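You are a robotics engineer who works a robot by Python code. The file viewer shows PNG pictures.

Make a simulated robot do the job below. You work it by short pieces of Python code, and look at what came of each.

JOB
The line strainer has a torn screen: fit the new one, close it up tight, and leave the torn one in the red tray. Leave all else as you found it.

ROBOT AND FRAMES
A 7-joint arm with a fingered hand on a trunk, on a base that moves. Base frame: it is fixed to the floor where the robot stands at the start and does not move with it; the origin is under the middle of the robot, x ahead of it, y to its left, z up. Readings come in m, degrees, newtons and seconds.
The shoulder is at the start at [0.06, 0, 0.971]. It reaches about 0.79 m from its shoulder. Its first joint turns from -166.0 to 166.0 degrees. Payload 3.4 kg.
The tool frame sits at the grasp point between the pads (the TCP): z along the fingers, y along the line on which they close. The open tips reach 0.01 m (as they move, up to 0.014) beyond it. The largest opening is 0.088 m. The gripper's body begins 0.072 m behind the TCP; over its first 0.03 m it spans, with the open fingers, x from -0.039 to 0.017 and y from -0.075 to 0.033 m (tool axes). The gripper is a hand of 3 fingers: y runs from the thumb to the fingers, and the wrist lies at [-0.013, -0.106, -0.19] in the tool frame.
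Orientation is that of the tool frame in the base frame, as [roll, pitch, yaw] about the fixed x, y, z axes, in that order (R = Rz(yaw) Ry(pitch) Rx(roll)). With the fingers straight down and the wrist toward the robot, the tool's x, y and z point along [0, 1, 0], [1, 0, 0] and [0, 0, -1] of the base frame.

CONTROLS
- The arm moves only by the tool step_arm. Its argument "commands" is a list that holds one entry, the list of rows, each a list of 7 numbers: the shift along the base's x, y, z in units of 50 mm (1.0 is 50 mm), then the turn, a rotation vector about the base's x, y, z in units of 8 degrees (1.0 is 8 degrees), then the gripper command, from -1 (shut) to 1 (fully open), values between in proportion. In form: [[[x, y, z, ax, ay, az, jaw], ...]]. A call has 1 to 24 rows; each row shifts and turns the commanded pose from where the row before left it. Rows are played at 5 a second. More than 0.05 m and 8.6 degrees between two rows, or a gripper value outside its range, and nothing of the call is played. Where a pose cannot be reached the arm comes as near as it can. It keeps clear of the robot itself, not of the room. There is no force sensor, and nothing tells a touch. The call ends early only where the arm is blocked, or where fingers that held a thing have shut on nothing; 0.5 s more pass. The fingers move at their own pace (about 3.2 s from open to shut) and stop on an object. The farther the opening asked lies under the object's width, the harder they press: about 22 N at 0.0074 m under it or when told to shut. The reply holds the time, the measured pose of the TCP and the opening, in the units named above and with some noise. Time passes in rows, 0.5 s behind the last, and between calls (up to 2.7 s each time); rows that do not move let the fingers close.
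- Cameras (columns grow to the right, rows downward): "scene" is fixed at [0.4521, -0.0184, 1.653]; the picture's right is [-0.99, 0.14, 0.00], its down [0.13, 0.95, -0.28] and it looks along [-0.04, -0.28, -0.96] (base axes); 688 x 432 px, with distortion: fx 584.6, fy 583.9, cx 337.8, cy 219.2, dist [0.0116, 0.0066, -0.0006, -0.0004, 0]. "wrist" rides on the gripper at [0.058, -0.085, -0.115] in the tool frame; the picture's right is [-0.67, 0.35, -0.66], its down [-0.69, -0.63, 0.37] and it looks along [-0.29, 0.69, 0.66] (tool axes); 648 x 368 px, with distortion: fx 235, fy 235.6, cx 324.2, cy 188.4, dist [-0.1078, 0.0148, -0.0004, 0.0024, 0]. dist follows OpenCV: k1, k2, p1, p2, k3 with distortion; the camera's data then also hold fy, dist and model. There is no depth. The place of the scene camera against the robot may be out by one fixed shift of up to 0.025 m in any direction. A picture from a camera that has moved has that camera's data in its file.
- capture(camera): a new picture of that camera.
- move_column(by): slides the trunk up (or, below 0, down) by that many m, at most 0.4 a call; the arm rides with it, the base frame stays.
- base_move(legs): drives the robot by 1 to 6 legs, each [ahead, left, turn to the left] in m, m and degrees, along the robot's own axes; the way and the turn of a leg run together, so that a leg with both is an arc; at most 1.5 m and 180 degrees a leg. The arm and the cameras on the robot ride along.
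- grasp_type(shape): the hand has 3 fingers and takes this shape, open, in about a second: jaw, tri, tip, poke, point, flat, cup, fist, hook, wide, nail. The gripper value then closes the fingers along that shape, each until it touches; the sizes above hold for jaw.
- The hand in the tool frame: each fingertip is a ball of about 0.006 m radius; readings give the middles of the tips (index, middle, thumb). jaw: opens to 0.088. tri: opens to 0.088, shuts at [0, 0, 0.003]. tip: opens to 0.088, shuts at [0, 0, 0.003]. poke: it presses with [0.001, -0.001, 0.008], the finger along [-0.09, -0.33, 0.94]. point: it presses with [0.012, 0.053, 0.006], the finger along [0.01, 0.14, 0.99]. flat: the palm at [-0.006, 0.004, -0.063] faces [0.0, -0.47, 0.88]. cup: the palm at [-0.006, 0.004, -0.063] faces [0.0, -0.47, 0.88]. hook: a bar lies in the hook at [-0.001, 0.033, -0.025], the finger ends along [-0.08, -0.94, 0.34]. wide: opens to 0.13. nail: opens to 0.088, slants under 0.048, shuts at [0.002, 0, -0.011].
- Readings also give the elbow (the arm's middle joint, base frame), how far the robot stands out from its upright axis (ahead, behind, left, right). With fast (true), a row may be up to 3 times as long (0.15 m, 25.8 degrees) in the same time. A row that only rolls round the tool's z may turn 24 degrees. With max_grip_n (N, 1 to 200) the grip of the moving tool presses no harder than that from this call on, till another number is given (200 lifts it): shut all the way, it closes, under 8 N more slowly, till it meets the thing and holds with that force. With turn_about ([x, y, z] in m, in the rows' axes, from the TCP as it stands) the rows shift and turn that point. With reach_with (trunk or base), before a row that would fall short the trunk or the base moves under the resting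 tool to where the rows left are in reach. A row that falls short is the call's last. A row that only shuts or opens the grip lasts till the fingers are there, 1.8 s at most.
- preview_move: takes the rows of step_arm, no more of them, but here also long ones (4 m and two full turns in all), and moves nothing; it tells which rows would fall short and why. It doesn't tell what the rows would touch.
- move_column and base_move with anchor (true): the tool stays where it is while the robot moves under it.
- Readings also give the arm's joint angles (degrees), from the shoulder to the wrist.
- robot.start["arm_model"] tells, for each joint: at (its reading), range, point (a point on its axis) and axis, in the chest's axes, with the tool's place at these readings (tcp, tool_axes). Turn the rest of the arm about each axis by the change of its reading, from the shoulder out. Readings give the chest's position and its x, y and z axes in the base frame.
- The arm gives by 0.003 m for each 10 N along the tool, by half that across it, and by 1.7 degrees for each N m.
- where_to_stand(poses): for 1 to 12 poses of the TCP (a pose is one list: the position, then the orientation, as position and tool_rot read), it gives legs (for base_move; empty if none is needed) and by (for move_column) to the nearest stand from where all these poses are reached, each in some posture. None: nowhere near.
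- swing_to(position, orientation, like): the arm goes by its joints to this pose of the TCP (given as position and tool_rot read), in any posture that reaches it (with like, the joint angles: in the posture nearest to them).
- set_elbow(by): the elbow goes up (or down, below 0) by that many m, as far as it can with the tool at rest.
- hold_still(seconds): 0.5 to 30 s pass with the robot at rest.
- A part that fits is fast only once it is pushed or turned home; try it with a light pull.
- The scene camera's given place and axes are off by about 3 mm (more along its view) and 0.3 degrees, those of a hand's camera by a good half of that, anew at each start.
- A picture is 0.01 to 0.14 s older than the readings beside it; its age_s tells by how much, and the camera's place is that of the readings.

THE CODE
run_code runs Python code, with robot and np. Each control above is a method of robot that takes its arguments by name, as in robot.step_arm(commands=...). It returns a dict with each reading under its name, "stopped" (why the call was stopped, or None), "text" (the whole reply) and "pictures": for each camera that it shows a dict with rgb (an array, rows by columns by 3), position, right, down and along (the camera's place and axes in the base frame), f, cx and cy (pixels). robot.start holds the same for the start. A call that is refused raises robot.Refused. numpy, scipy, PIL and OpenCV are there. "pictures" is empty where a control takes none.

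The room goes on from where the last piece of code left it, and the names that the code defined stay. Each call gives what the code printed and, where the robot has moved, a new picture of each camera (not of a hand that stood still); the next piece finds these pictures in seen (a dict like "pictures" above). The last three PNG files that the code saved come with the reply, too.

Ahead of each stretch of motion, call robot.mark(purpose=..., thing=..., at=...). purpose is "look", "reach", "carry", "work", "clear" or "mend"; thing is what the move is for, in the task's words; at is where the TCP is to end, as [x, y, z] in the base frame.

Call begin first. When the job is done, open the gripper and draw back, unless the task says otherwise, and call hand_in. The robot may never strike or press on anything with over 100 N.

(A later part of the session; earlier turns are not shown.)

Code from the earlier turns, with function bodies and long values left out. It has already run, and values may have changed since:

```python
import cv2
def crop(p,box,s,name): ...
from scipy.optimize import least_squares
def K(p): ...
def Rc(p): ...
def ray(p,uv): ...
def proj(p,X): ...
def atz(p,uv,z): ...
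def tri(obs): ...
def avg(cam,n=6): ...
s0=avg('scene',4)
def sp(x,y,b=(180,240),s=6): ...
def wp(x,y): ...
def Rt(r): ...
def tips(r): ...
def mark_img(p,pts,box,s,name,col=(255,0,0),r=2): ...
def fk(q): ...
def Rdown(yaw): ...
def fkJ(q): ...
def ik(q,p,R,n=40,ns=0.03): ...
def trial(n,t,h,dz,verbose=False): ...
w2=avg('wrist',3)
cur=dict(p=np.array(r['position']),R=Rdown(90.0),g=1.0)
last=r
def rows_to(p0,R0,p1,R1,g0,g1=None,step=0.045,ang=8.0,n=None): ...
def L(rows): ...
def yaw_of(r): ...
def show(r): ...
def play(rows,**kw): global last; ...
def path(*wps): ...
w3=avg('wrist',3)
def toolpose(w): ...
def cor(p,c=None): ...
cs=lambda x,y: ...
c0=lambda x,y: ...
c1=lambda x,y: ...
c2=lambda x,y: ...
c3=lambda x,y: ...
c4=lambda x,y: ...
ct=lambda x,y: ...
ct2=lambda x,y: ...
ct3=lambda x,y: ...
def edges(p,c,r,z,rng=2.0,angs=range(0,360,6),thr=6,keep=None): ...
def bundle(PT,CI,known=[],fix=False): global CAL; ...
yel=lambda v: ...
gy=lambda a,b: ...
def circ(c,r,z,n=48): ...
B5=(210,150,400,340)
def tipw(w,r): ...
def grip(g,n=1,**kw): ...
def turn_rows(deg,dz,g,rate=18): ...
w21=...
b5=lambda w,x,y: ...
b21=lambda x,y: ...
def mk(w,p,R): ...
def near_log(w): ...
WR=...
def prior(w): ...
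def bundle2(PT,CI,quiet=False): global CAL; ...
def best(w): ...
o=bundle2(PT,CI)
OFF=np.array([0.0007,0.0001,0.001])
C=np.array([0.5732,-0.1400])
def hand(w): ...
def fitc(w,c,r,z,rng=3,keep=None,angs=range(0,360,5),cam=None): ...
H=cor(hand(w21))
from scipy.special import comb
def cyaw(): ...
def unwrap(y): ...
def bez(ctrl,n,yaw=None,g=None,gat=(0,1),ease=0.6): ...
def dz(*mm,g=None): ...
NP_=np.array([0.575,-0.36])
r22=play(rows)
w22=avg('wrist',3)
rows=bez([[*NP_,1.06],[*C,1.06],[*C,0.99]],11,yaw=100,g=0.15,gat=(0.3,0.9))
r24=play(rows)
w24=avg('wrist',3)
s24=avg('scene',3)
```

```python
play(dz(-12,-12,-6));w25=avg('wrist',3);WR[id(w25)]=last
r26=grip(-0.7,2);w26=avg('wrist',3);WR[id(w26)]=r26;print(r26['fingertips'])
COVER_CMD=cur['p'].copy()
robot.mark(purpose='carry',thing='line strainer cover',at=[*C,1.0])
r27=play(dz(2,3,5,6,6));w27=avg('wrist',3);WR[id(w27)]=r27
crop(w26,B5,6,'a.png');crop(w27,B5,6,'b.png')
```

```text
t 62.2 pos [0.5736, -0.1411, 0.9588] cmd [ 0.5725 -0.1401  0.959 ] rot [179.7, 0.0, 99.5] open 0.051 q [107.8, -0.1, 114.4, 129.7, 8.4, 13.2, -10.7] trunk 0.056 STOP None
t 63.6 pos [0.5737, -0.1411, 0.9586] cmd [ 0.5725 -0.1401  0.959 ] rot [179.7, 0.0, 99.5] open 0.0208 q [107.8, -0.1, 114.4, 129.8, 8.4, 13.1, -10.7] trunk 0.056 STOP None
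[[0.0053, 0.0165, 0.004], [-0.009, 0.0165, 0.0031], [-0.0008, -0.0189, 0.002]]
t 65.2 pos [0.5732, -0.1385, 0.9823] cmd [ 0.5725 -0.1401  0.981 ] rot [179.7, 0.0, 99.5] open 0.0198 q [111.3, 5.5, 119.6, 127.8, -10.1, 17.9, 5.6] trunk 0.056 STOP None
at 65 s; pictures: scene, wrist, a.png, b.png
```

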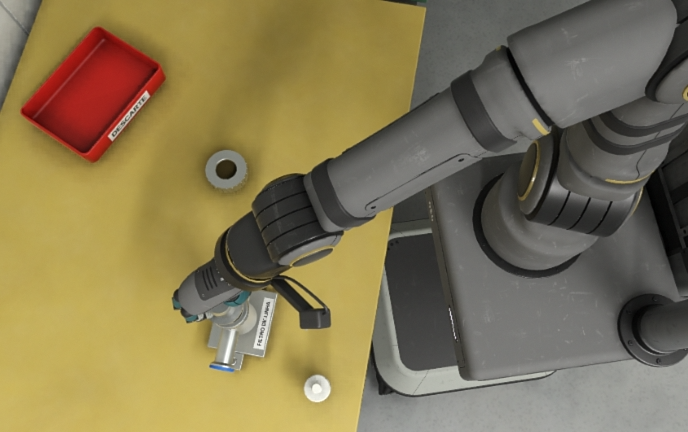

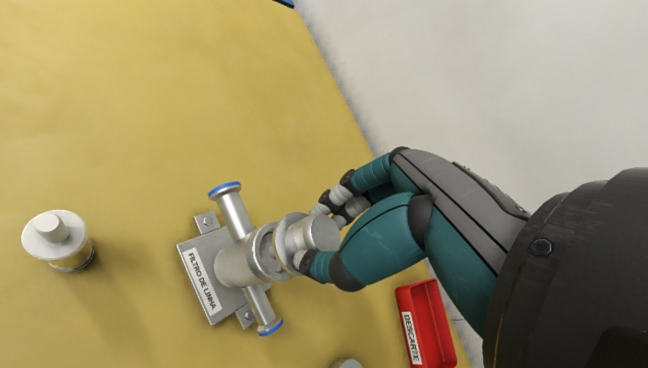

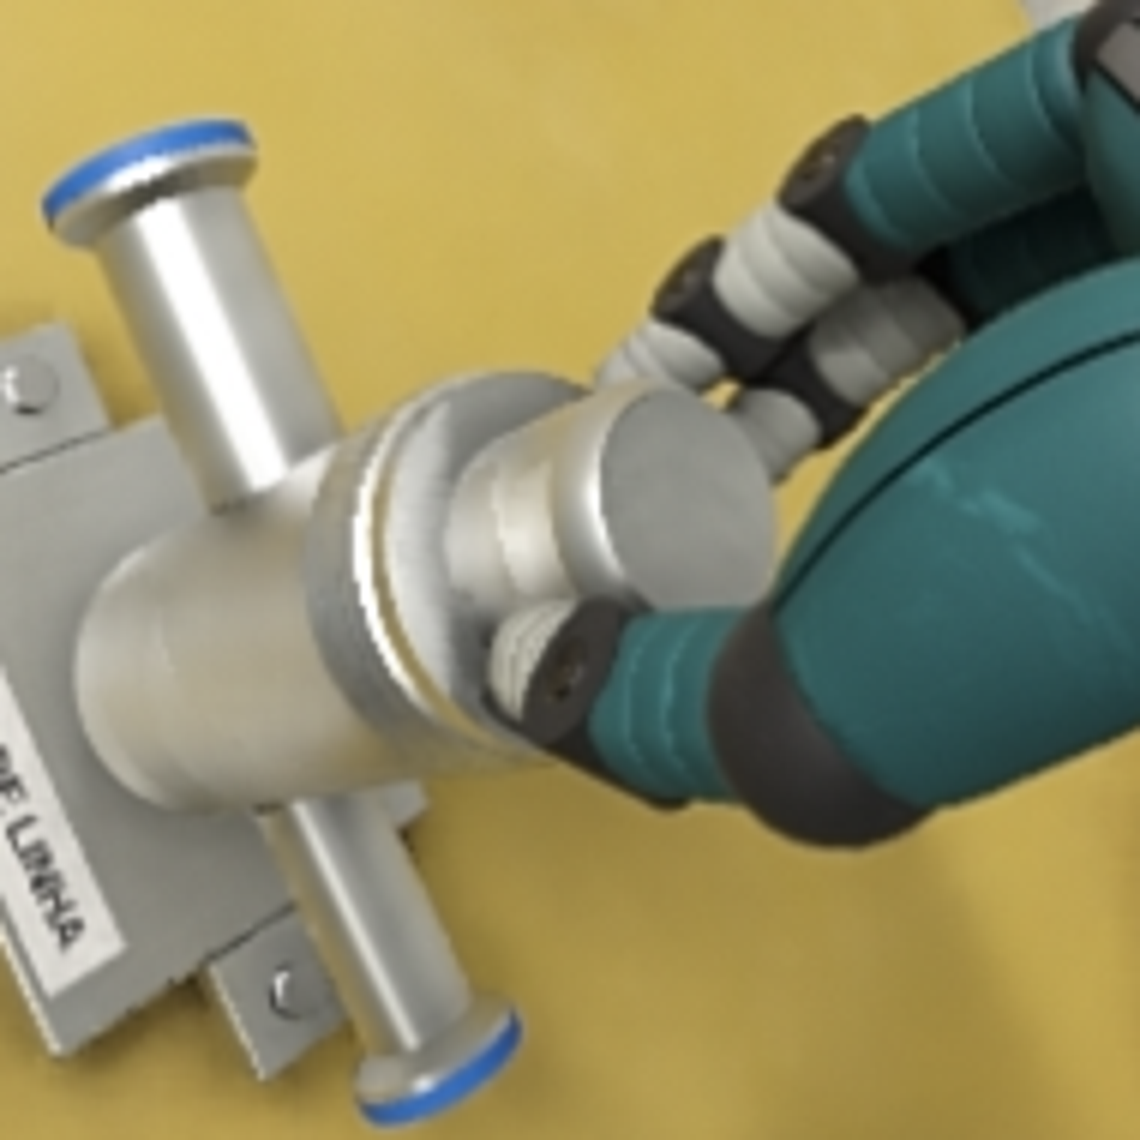

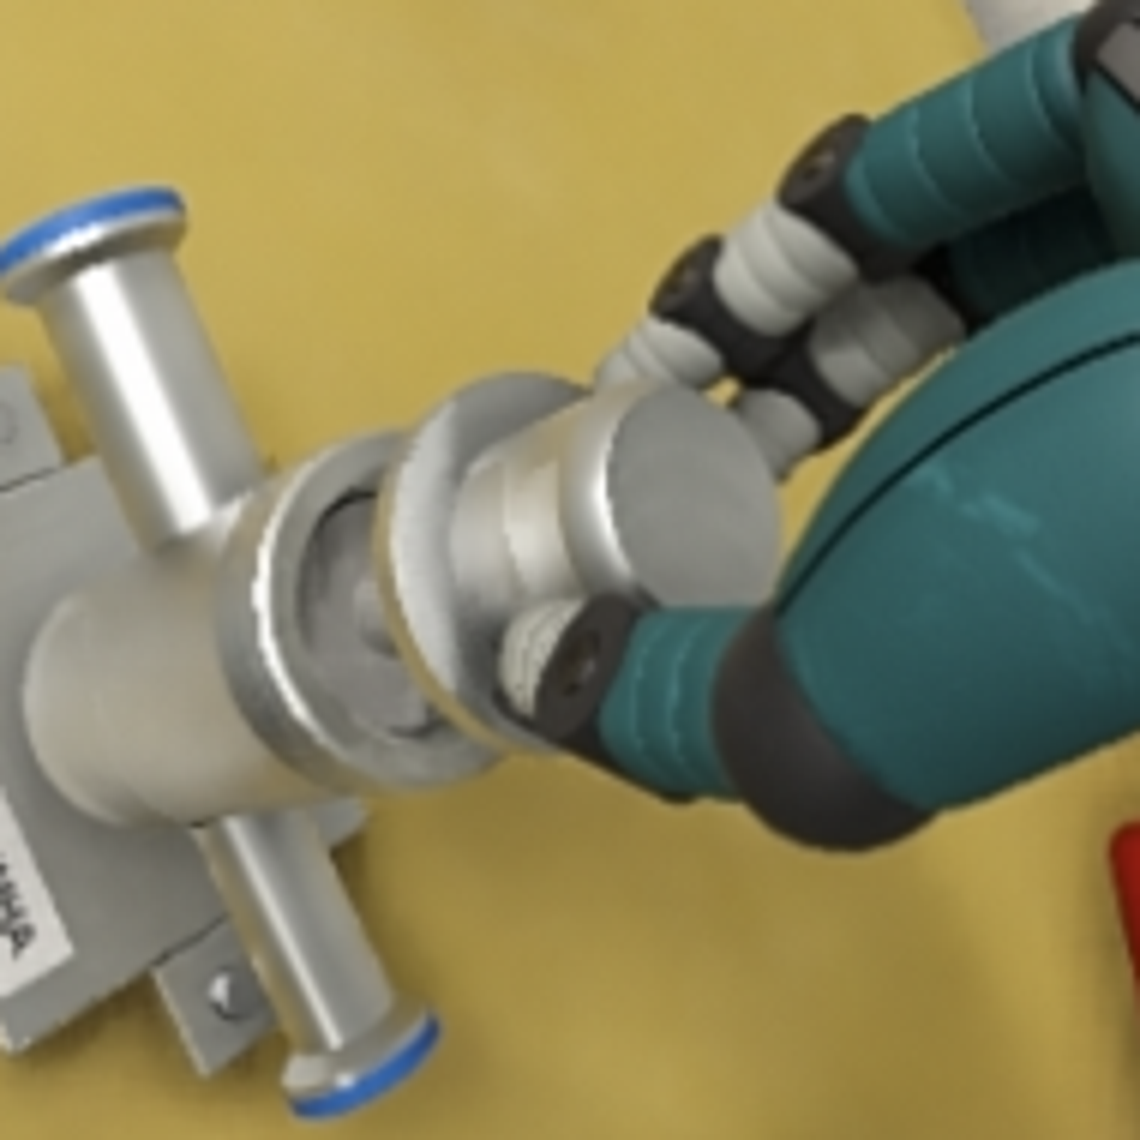

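```python
CP=np.array([0.58,-0.277])
robot.mark(purpose='carry',thing='line strainer cover',at=[*CP,0.841])
play(dz(8,10));w28=avg('wrist',3);WR[id(w28)]=last
r29=play(bez([[*C,1.03],[*CP,1.06],[*CP,0.95],[*CP,0.851]],10));w29=avg('wrist',3);s29=avg('scene',4);WR[id(w29)]=r29
mark_img(best(w28),np.r_[circ(C,0.0175,0.943),circ(C,0.006,0.938,12)],(220,195,350,305),9,'a.png')
mark_img(best(s29),np.r_[circ(C,0.0175,0.943),circ(C,0.006,0.964,12)],(190,255,290,380),9,'b.png')
crop(w29,B5,5,'c.png')
```

```text
t 66.2 pos [0.5731, -0.1404, 0.9989] cmd [ 0.5725 -0.1401  0.999 ] rot [179.7, 0.0, 99.6] open 0.0193 q [114.1, 8.7, 123.6, 126.4, -16.0, 21.7, 10.5] trunk 0.056 STOP None
t 68.7 pos [0.5799, -0.2772, 0.8506] cmd [ 0.5793 -0.2771  0.85  ] rot [179.7, 0.0, 99.6] open 0.0198 q [60.4, 29.7, 44.2, 127.3, -23.4, -1.2, -12.4] trunk 0.056 STOP None
at 69 s; pictures: scene, wrist, a.png, b.png, c.png
```

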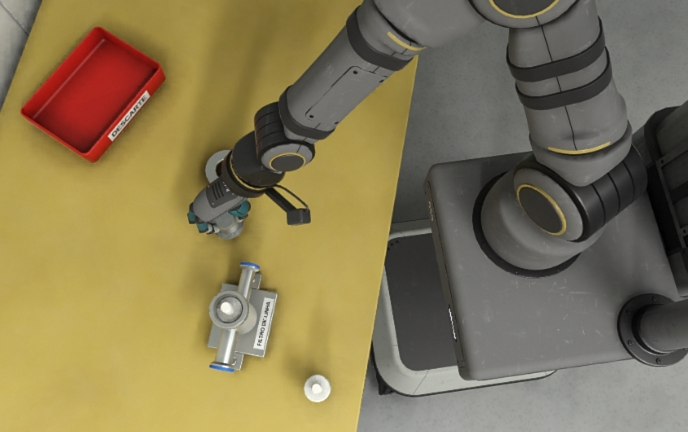

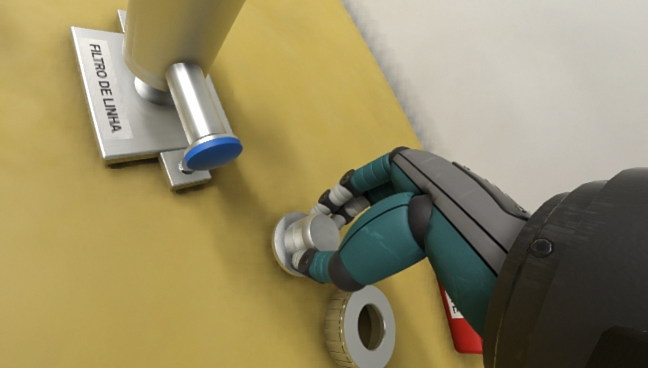

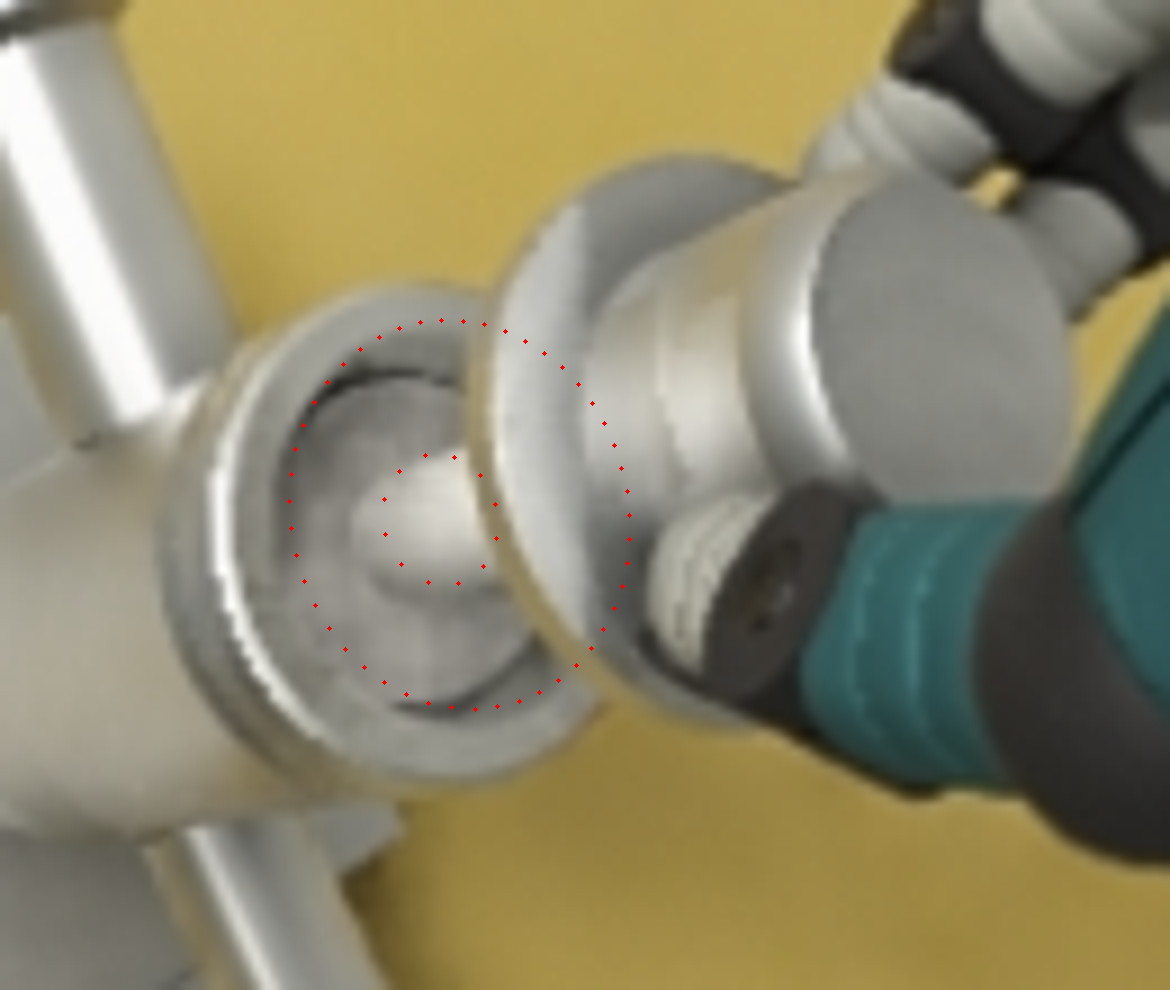

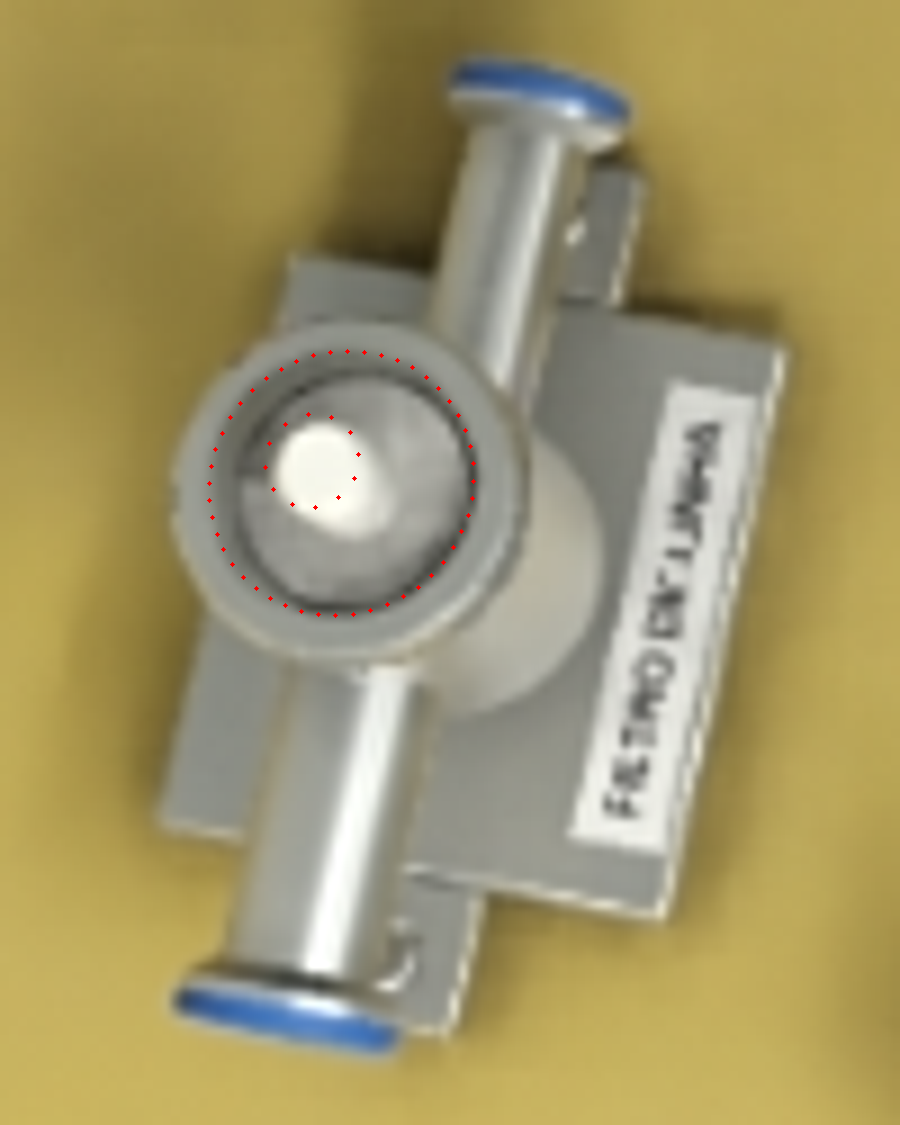

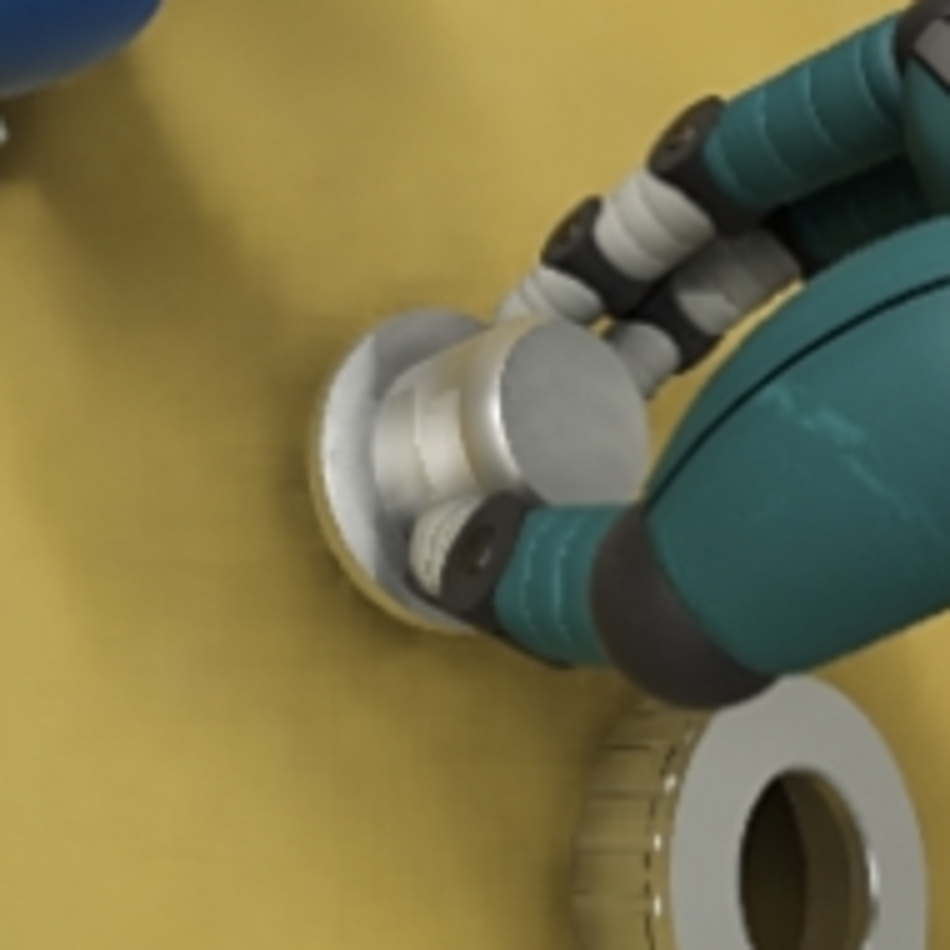

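```python
def track(wa,wb,box,n=40):
    ga=cv2.cvtColor(wa['rgb'],cv2.COLOR_RGB2GRAY);gb=cv2.cvtColor(wb['rgb'],cv2.COLOR_RGB2GRAY)
    gb=np.clip(gb*(ga[box[1]:box[3],box[0]:box[2]].mean()/gb[box[1]:box[3],box[0]:box[2]].mean()),0,255).astype(np.uint8)
    m=np.zeros_like(ga);m[box[1]:box[3],box[0]:box[2]]=255
    p=cv2.goodFeaturesToTrack(ga,n,0.05,3,mask=m);q,st,_=cv2.calcOpticalFlowPyrLK(ga,gb,p,None,winSize=(11,11),maxLevel=2)
    k=st.ravel()>0;return p[k,0].astype(float),q[k,0].astype(float)
def zmove(wa,wb,regs):
    A=best(wa);out=[]
    for box,z in regs:
        p,q=track(wa,wb,box);X=np.array([atz(A,u,z) for u in p])
        s=least_squares(lambda d:(proj(A,X-[0,0,d[0]])-q).ravel(),[0.],loss='soft_l1',f_scale=0.2,x_scale=1e-3);out.append(round(s.x[0]*1000,2))
    return out
REG=[((85,35,128,140),0.828),((350,300,400,360),0.8425)]
play(dz(-4,-3));w30=avg('wrist',3)
p,q=track(w29,w30,(270,205,340,250));print(zmove(w29,w30,REG),np.median(q-p,0))
crop(w30,B5,5,'c.png')
```

```text
t 69.4 pos [0.5795, -0.2765, 0.8453] cmd [ 0.5793 -0.2771  0.843 ] rot [179.6, 0.0, 99.6] open 0.02 q [58.9, 30.3, 42.4, 127.3, -23.3, -2.4, -12.5] trunk 0.056 STOP None
[np.float64(-5.01), np.float64(-5.23)] [0.124  0.0386]
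at 69 s; pictures: scene, wrist, c.png
```

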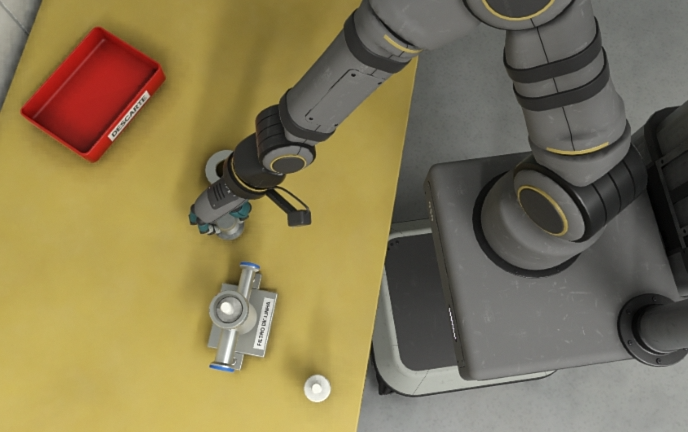

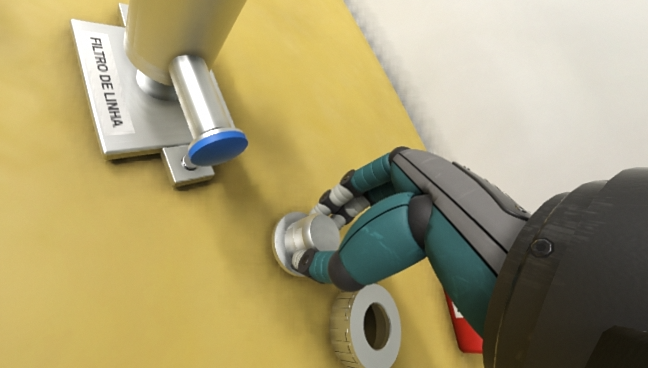

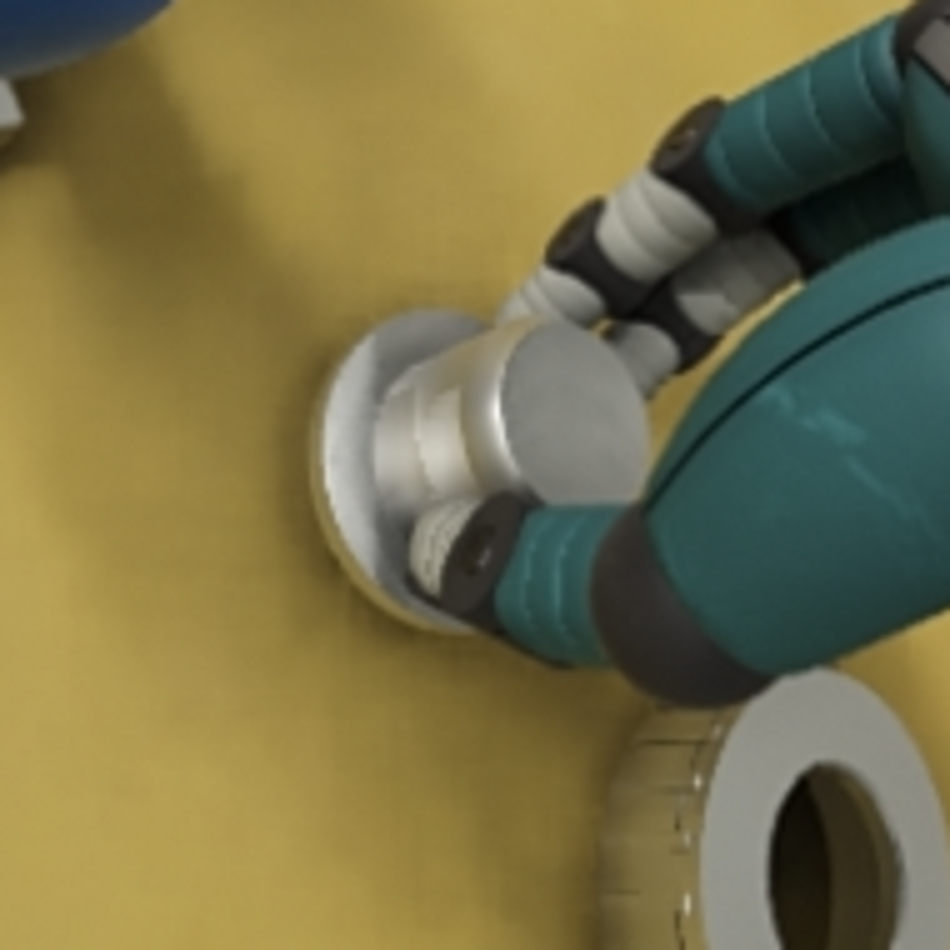

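```python
H=cor(hand(w30))
for nm,uv in(('seated',sp(688,503,B5,6)),('free',sp(694,501,B5,6))): print(nm,atz(H,uv,-0.0083))
robot.mark(purpose='clear',thing='line strainer cover',at=[*CP,0.86])
play([[0,0,0.0018/0.05,0,0,0,-0.55],[0,0,0,0,0,0,0.1]]);w31=avg('wrist',3);COVER_PARK=cur['p'].copy()
assert last['opening']>0.04
robot.mark(purpose='reach',thing='torn screen',at=[*C,0.9555])
G=C+0.0015*Rdown(100)[:2,0]
r32=play(bez([[*CP,1.02],[*G,1.07],[*G,0.98]],10,g=-0.3,gat=(0.3,0.9)));w32=avg('wrist',3);s32=avg('scene',3);WR[id(w32)]=r32
mark_img(best(w32),np.r_[circ(C,0.0175,0.9425),circ(C,0.006,0.934,12),circ(C,0.006,0.960,12)],(220,195,350,305),9,'a.png')
crop(w31,B5,5,'c.png')
```

```text
seated [-0.0013  0.0005 -0.0083]
free [-0.0019  0.0013 -0.0083]
t 70.9 pos [0.5795, -0.2777, 0.846] cmd [ 0.5793 -0.2771  0.8448] rot [179.7, 0.0, 99.6] open 0.047 q [59.2, 30.1, 42.7, 127.4, -23.3, -2.2, -12.5] trunk 0.056 STOP None
t 73.6 pos [0.5741, -0.1373, 0.9789] cmd [ 0.5722 -0.1386  0.979 ] rot [179.7, 0.0, 99.5] open 0.0292 q [112.2, 4.4, 120.5, 128.0, -7.7, 17.2, 4.0] trunk 0.056 STOP None
at 74 s; pictures: scene, wrist, a.png, c.png
```

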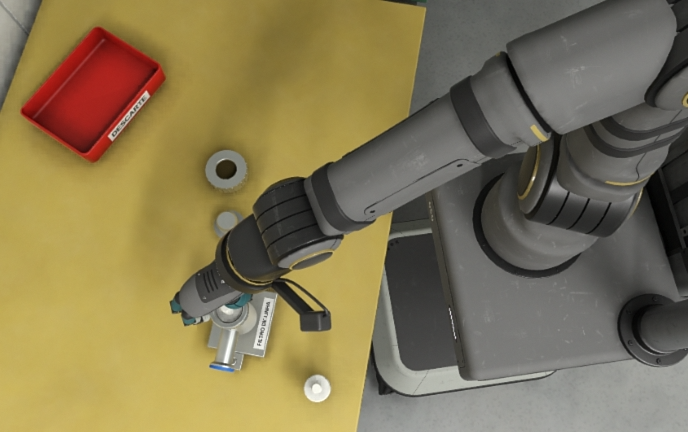

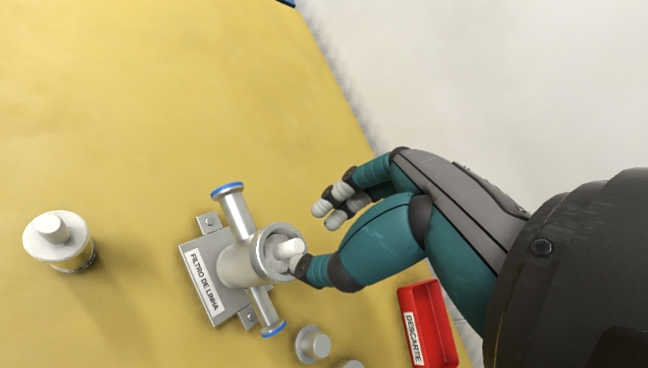

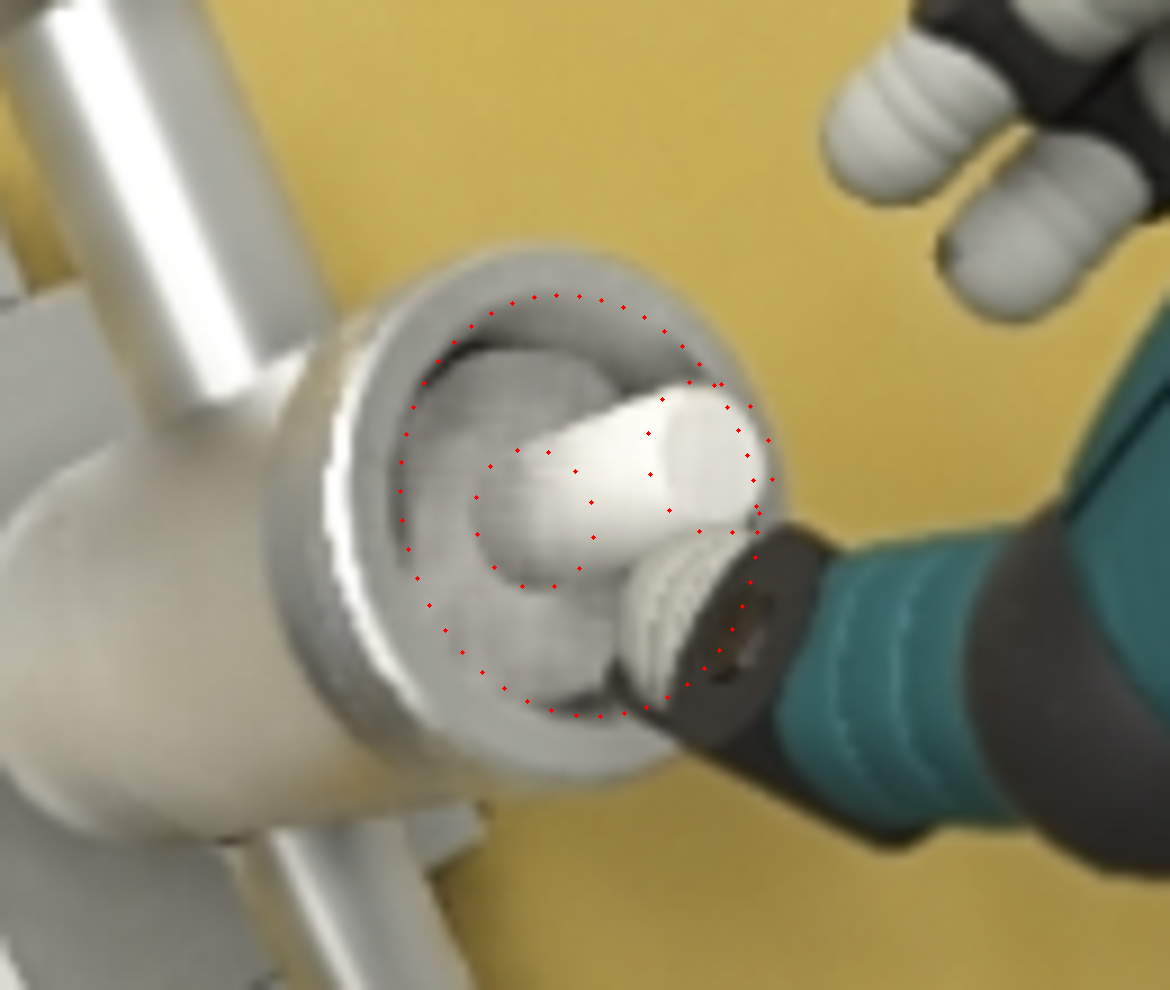

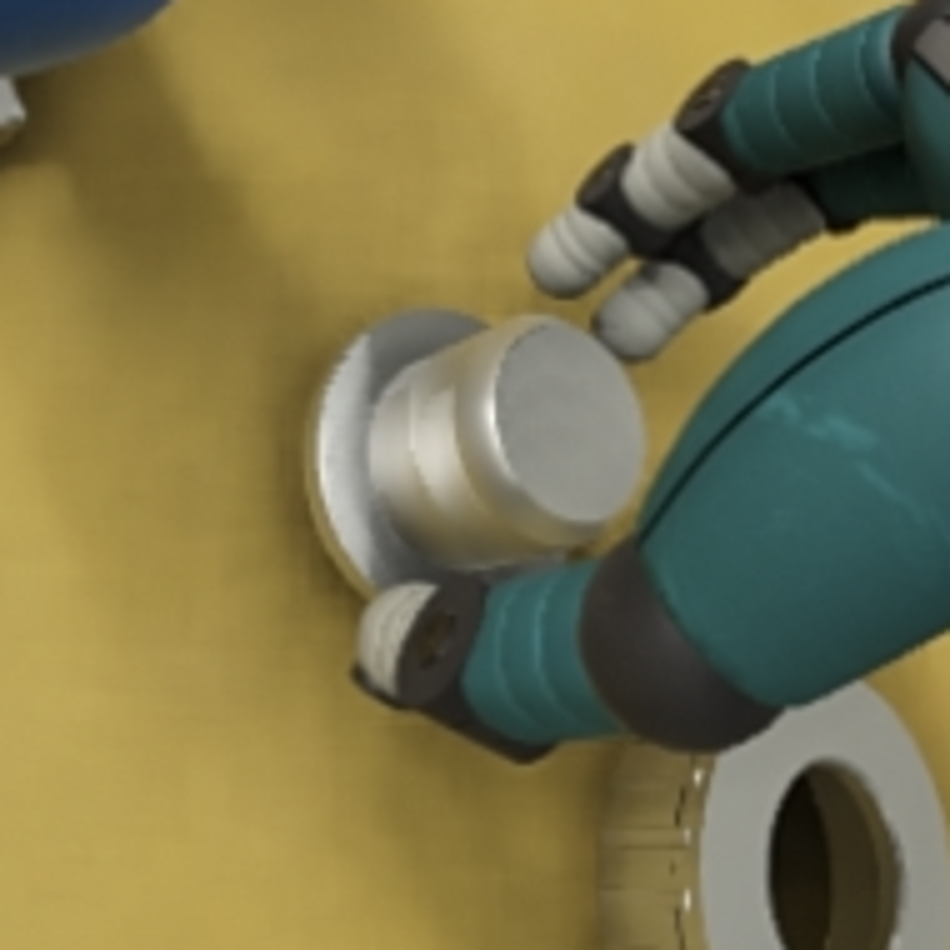

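```python
play(dz(-10,-10,-5));w33=avg('wrist',3);WR[id(w33)]=last
r34=grip(-1,2);w34=avg('wrist',3);WR[id(w34)]=r34;print(r34['fingertips']);STEM_CMD=cur['p'].copy()
robot.mark(purpose='work',thing='torn screen',at=[*G,0.985])
r35=play(dz(2,3,4,6,7,8));w35=avg('wrist',3);WR[id(w35)]=r35
B6=(230,175,370,305)
crop(w33,B6,7,'a.png');crop(w34,B6,7,'b.png');crop(w35,B6,7,'c.png')
```

```text
t 74.6 pos [0.5738, -0.1385, 0.956] cmd [ 0.5722 -0.1386  0.954 ] rot [179.7, 0.0, 99.5] open 0.0294 q [108.5, -1.7, 115.0, 129.9, 14.7, 12.5, -16.0] trunk 0.056 STOP None
t 76.4 pos [0.5737, -0.1386, 0.9558] cmd [ 0.5722 -0.1386  0.954 ] rot [179.7, 0.1, 99.5] open 0.0029 q [108.5, -1.8, 115.0, 129.9, 14.6, 12.5, -15.9] trunk 0.056 STOP None
[[0.0051, 0.0064, 0.0031], [-0.0096, 0.0068, 0.0027], [0.0014, -0.0092, 0.0023]]
t 78.2 pos [0.5728, -0.1382, 0.9846] cmd [ 0.5722 -0.1386  0.984 ] rot [179.7, 0.1, 99.6] open 0.0018 q [111.5, 6.5, 120.4, 127.9, -13.2, 18.5, 8.5] trunk 0.056 STOP None
at 78 s; pictures: scene, wrist, a.png, b.png, c.png
```

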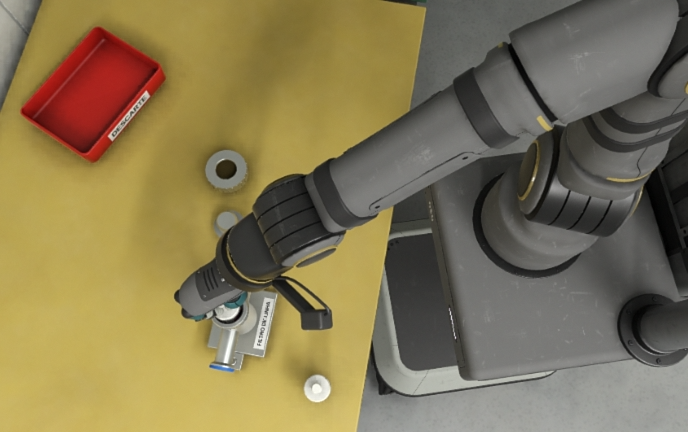

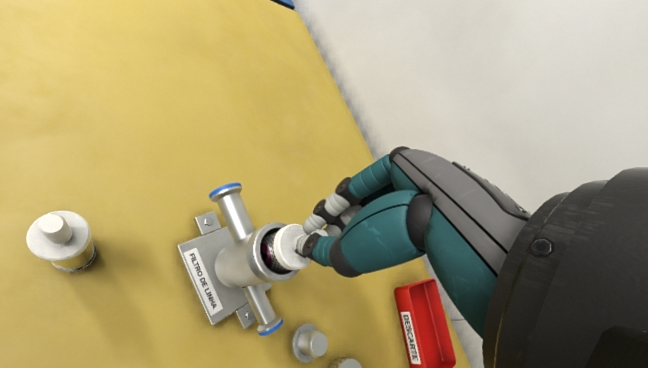

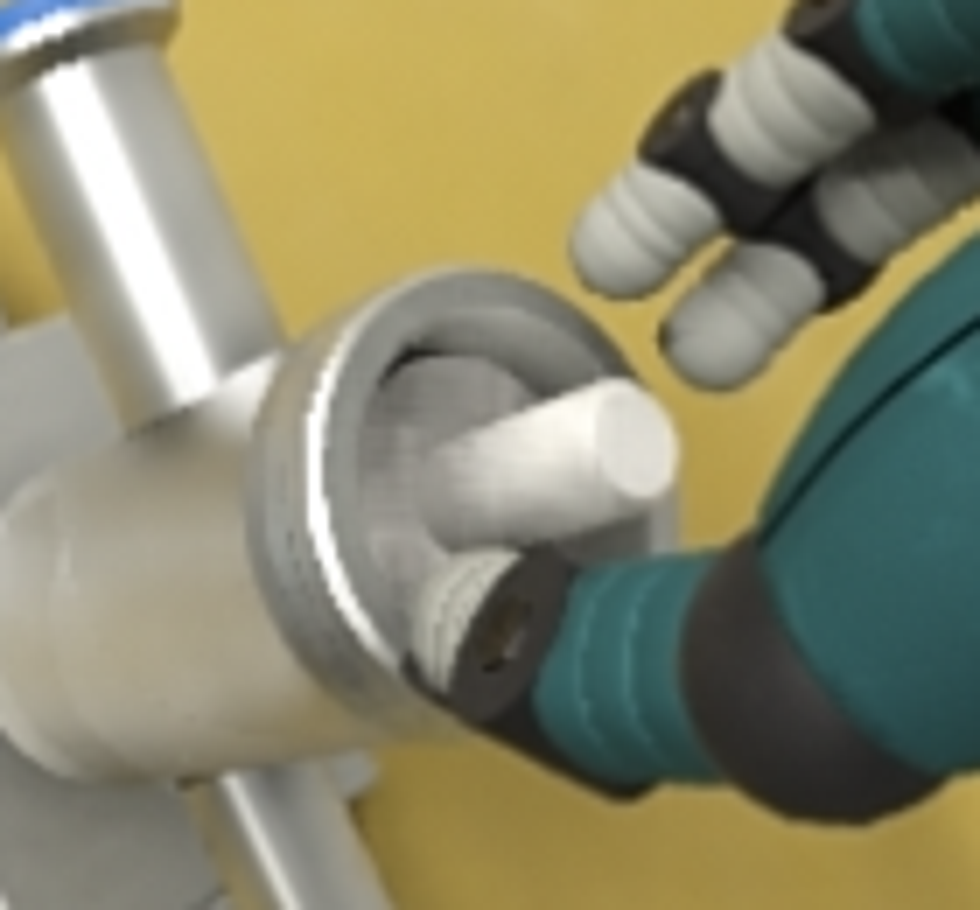

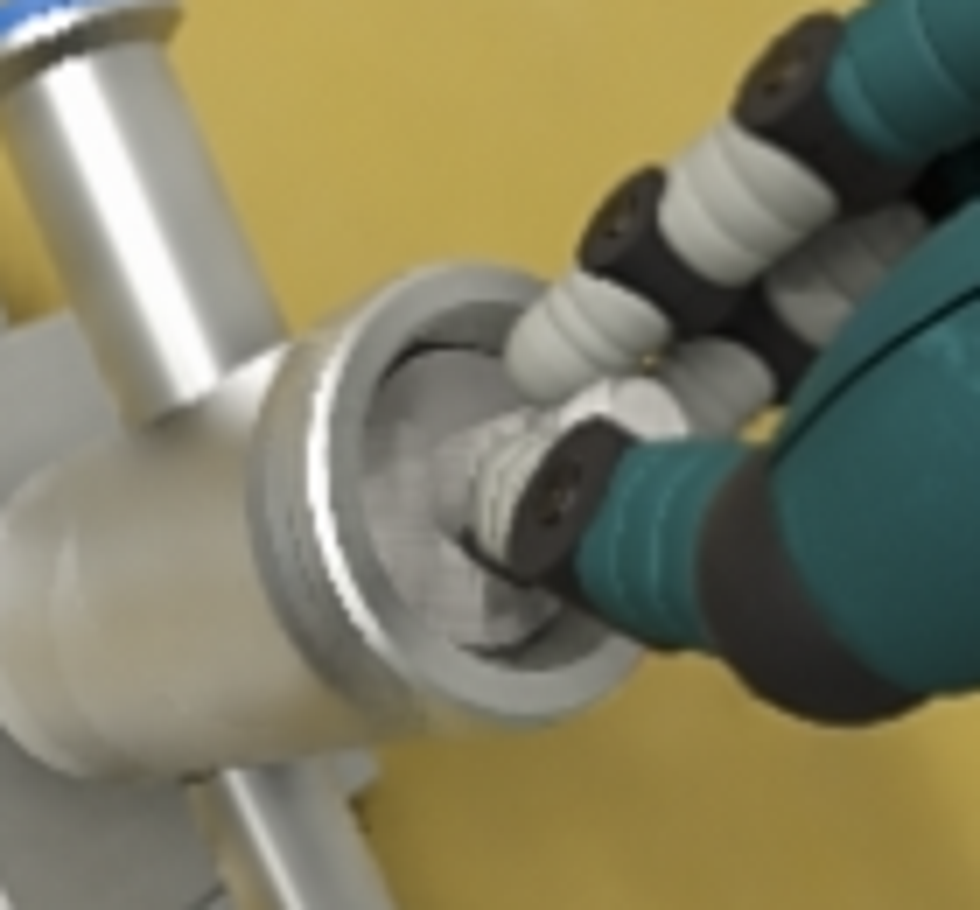

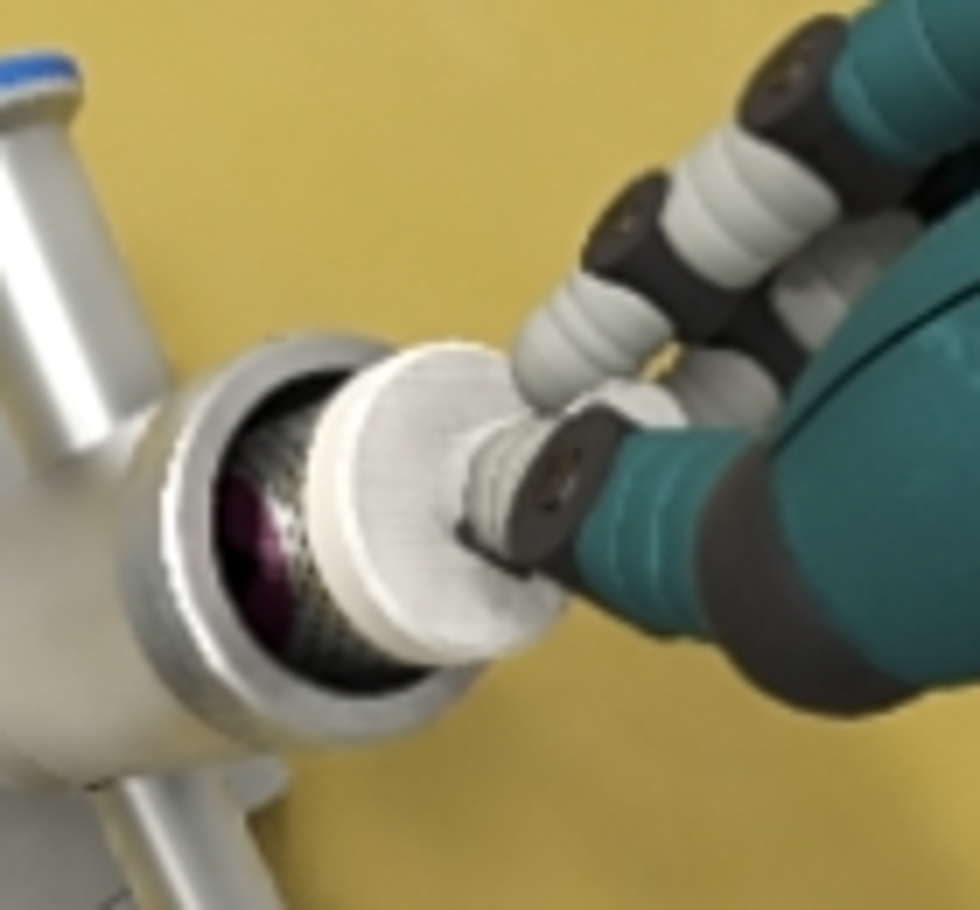

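```python
robot.mark(purpose='carry',thing='torn screen',at=[*G,1.055])
r36=play(dz(6,10,10,10,10,12,12));w36=avg('wrist',3);s36=avg('scene',3);WR[id(w36)]=r36;print(r36['fingertips'])
H=cor(hand(w36));B7=(190,190,350,310)
mark_img(H,np.r_[circ([-.002,0],0.006,-0.005,12),circ([-.002,0],0.016,0.021),circ([-.002,0],0.016,0.091)],B7,7,'a.png')
crop(s36,(150,250,300,380),7,'b.png')
```

```text
t 80.2 pos [0.5724, -0.1384, 1.0533] cmd [ 0.5722 -0.1386  1.054 ] rot [179.7, 0.0, 99.6] open 0.0018 q [115.4, 15.5, 128.9, 120.2, -22.9, 33.8, 15.7] trunk 0.056 STOP None
[[0.0046, 0.0053, 0.0028], [-0.0095, 0.0067, 0.0048], [0.0012, -0.0081, 0.0015]]
at 80 s; pictures: scene, wrist, a.png, b.png
```

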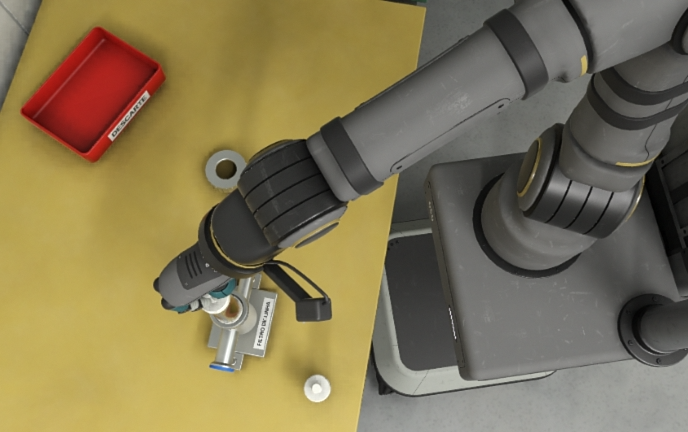

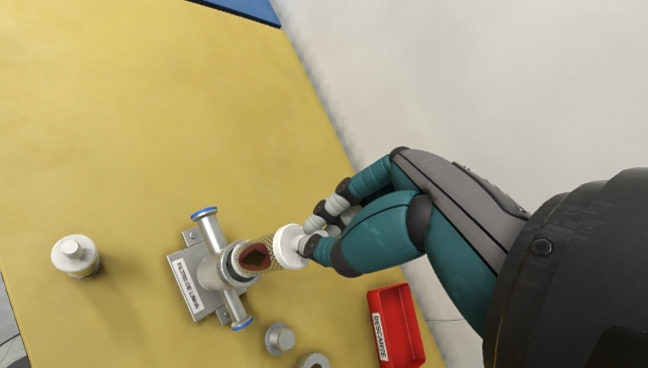

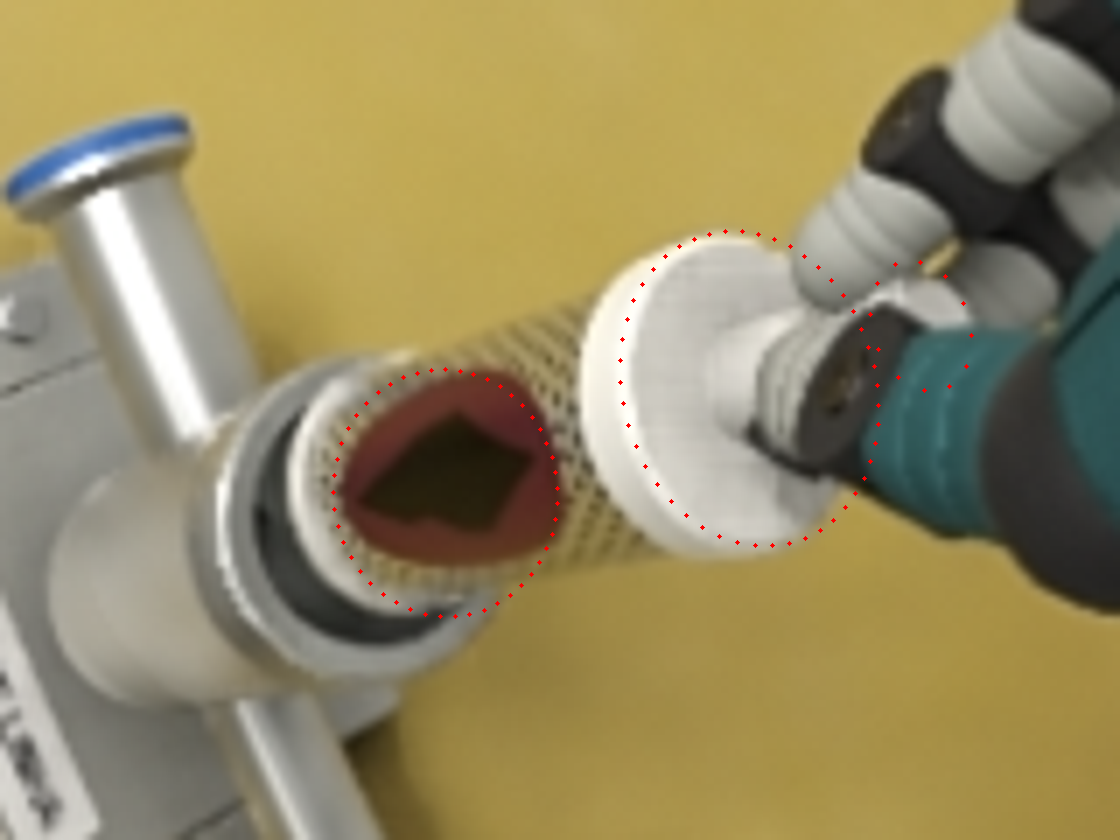

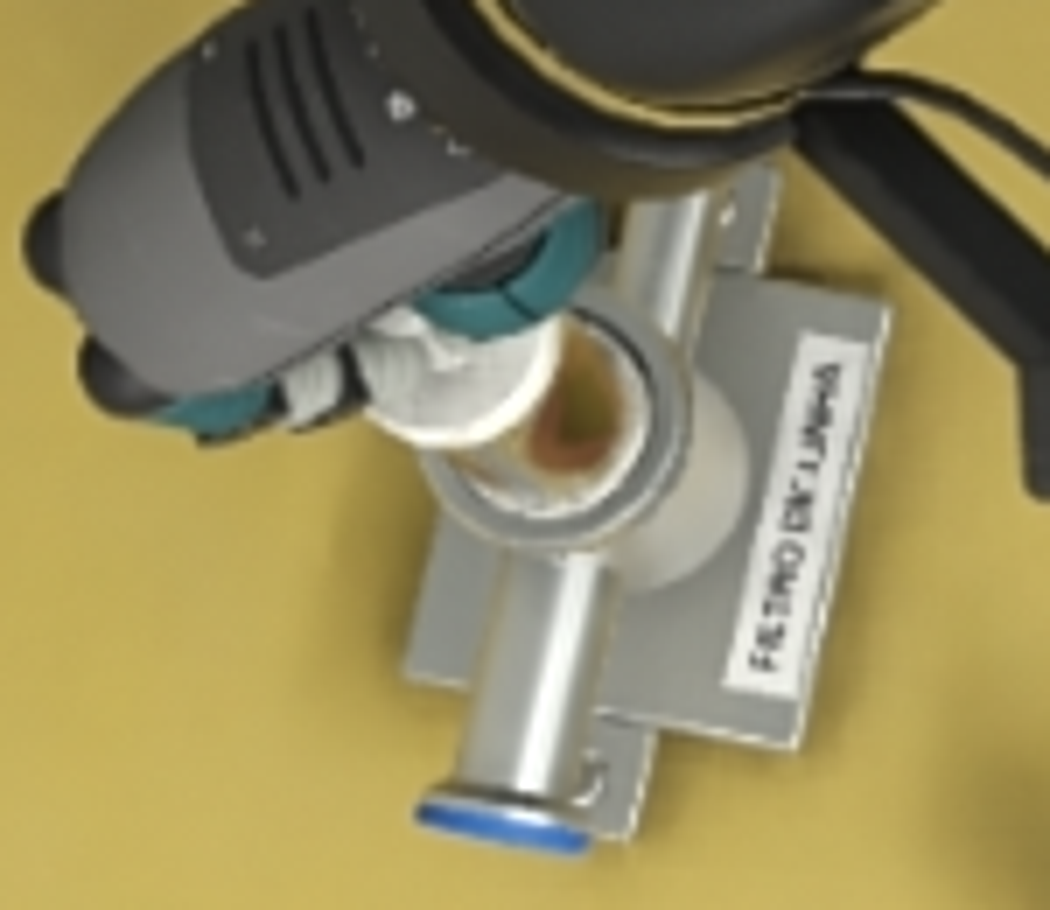

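```python
SC=cor(s0)
TC=np.array([atz(SC,sp(*uv,(0,0),5),0.856) for uv in [(490,135),(800,320),(432,778),(102,560)]]);print(TC,TC.mean(0))
for a,b,c_ in [((432,775),(204,108),(510,192)),((104,560),(485,180),(521,111)),((490,135),(608,607),(644,181)),((520,197),(543,600),None)]:
    ob=[(best(s0),ct(*a)[1]),(best(w2),ct2(*b)[1])]+([(best(w3),ct3(*c_)[1])] if c_ else []);print(tri(ob))
def fitpts(cam,pts,r,z,c0):
    X=np.array([atz(cam,u,z)[:2] for u in pts])
    s=least_squares(lambda x:np.hypot(*(X-x[:2]).T)-(r if r else x[2]),[*c0]+([] if r else [0.016]),x_scale=1e-3);return s.x,np.std(s.fun).round(5)
foot=[sp(*u,B7,7) for u in[(405,352),(340,380),(300,425),(287,475),(300,540),(340,590),(400,614),(450,605)]]
print('foot in hand',fitpts(H,foot,0.0165,0.089,[0,0]),fitpts(H,foot,None,0.089,[0,0]))
disc=[sp(*u,B7,7) for u in[(735,235),(780,245),(660,290),(632,370),(655,470),(720,535),(800,530),(835,490)]]
print('disc in hand',fitpts(H,disc,None,0.021,[0,0]))
fs=[sp(*u,(150,250),7) for u in[(470,485),(510,512),(550,518),(600,500),(640,455),(651,410),(635,360),(600,325)]]
print('foot scene',fitpts(SC,fs,None,0.966,C),'wrist',fitpts(best(w36),foot,None,prior(w36)[0][2]-0.089,C))
TP=np.array([0.752,-0.500])
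rows=bez([[0.66,-0.32,1.075],[*TP,1.05],[*TP,0.9275]],14,yaw=68)+dz(-6,-4,-2)
print(robot.preview_move(commands=L(rows))['text'],np.linalg.norm(np.array(rows)[:,:3],axis=1))
```

```text
[[ 0.7477 -0.6146  0.856 ]
 [ 0.657  -0.5372  0.856 ]
 [ 0.7705 -0.4023  0.856 ]
 [ 0.8645 -0.4851  0.856 ]] [ 0.7599 -0.5098  0.856 ]
(array([ 0.7725, -0.4035,  0.854 ]), [np.float64(0.0013819050261008198), np.float64(0.002356081233704313), np.float64(0.0020736806598859784)])
(array([ 0.8633, -0.4852,  0.8557]), [np.float64(0.0007298490404118015), np.float64(0.0005219015104232955), np.float64(0.001198535564186031)])
(array([ 0.748 , -0.6145,  0.8573]), [np.float64(0.0009036476802781108), np.float64(0.001273488178248643), np.float64(0.0021133721974649225)])
(array([ 0.7433, -0.5994,  0.8421]), [np.float64(0.0016918767245637945), np.float64(0.0016918767245638227)])
foot in hand (array([ 0.0034, -0.003 ]), np.float64(0.00021)) (array([ 0.0034, -0.003 ,  0.0165]), np.float64(0.00021))
disc in hand (array([-0.002,  0.   ,  0.015]), np.float64(0.00069))
foot scene (array([ 0.5689, -0.1354,  0.0167]), np.float64(0.0001)) wrist (array([ 0.5691, -0.1355,  0.0165]), np.float64(0.00021))
every row is in reach
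fingertips at the last pose, as now bent (base frame): [[0.758, -0.497, 0.912], [0.755, -0.512, 0.911], [0.745, -0.496, 0.913]] [0.3473 0.4939 0.616  0.7137 0.7869 0.8357 0.8601 0.8599 0.8352 0.7858
 0.7116 0.6135 0.4924 0.3469 0.12   0.08   0.04  ]
at 80 s; pictures: scene, wrist
```

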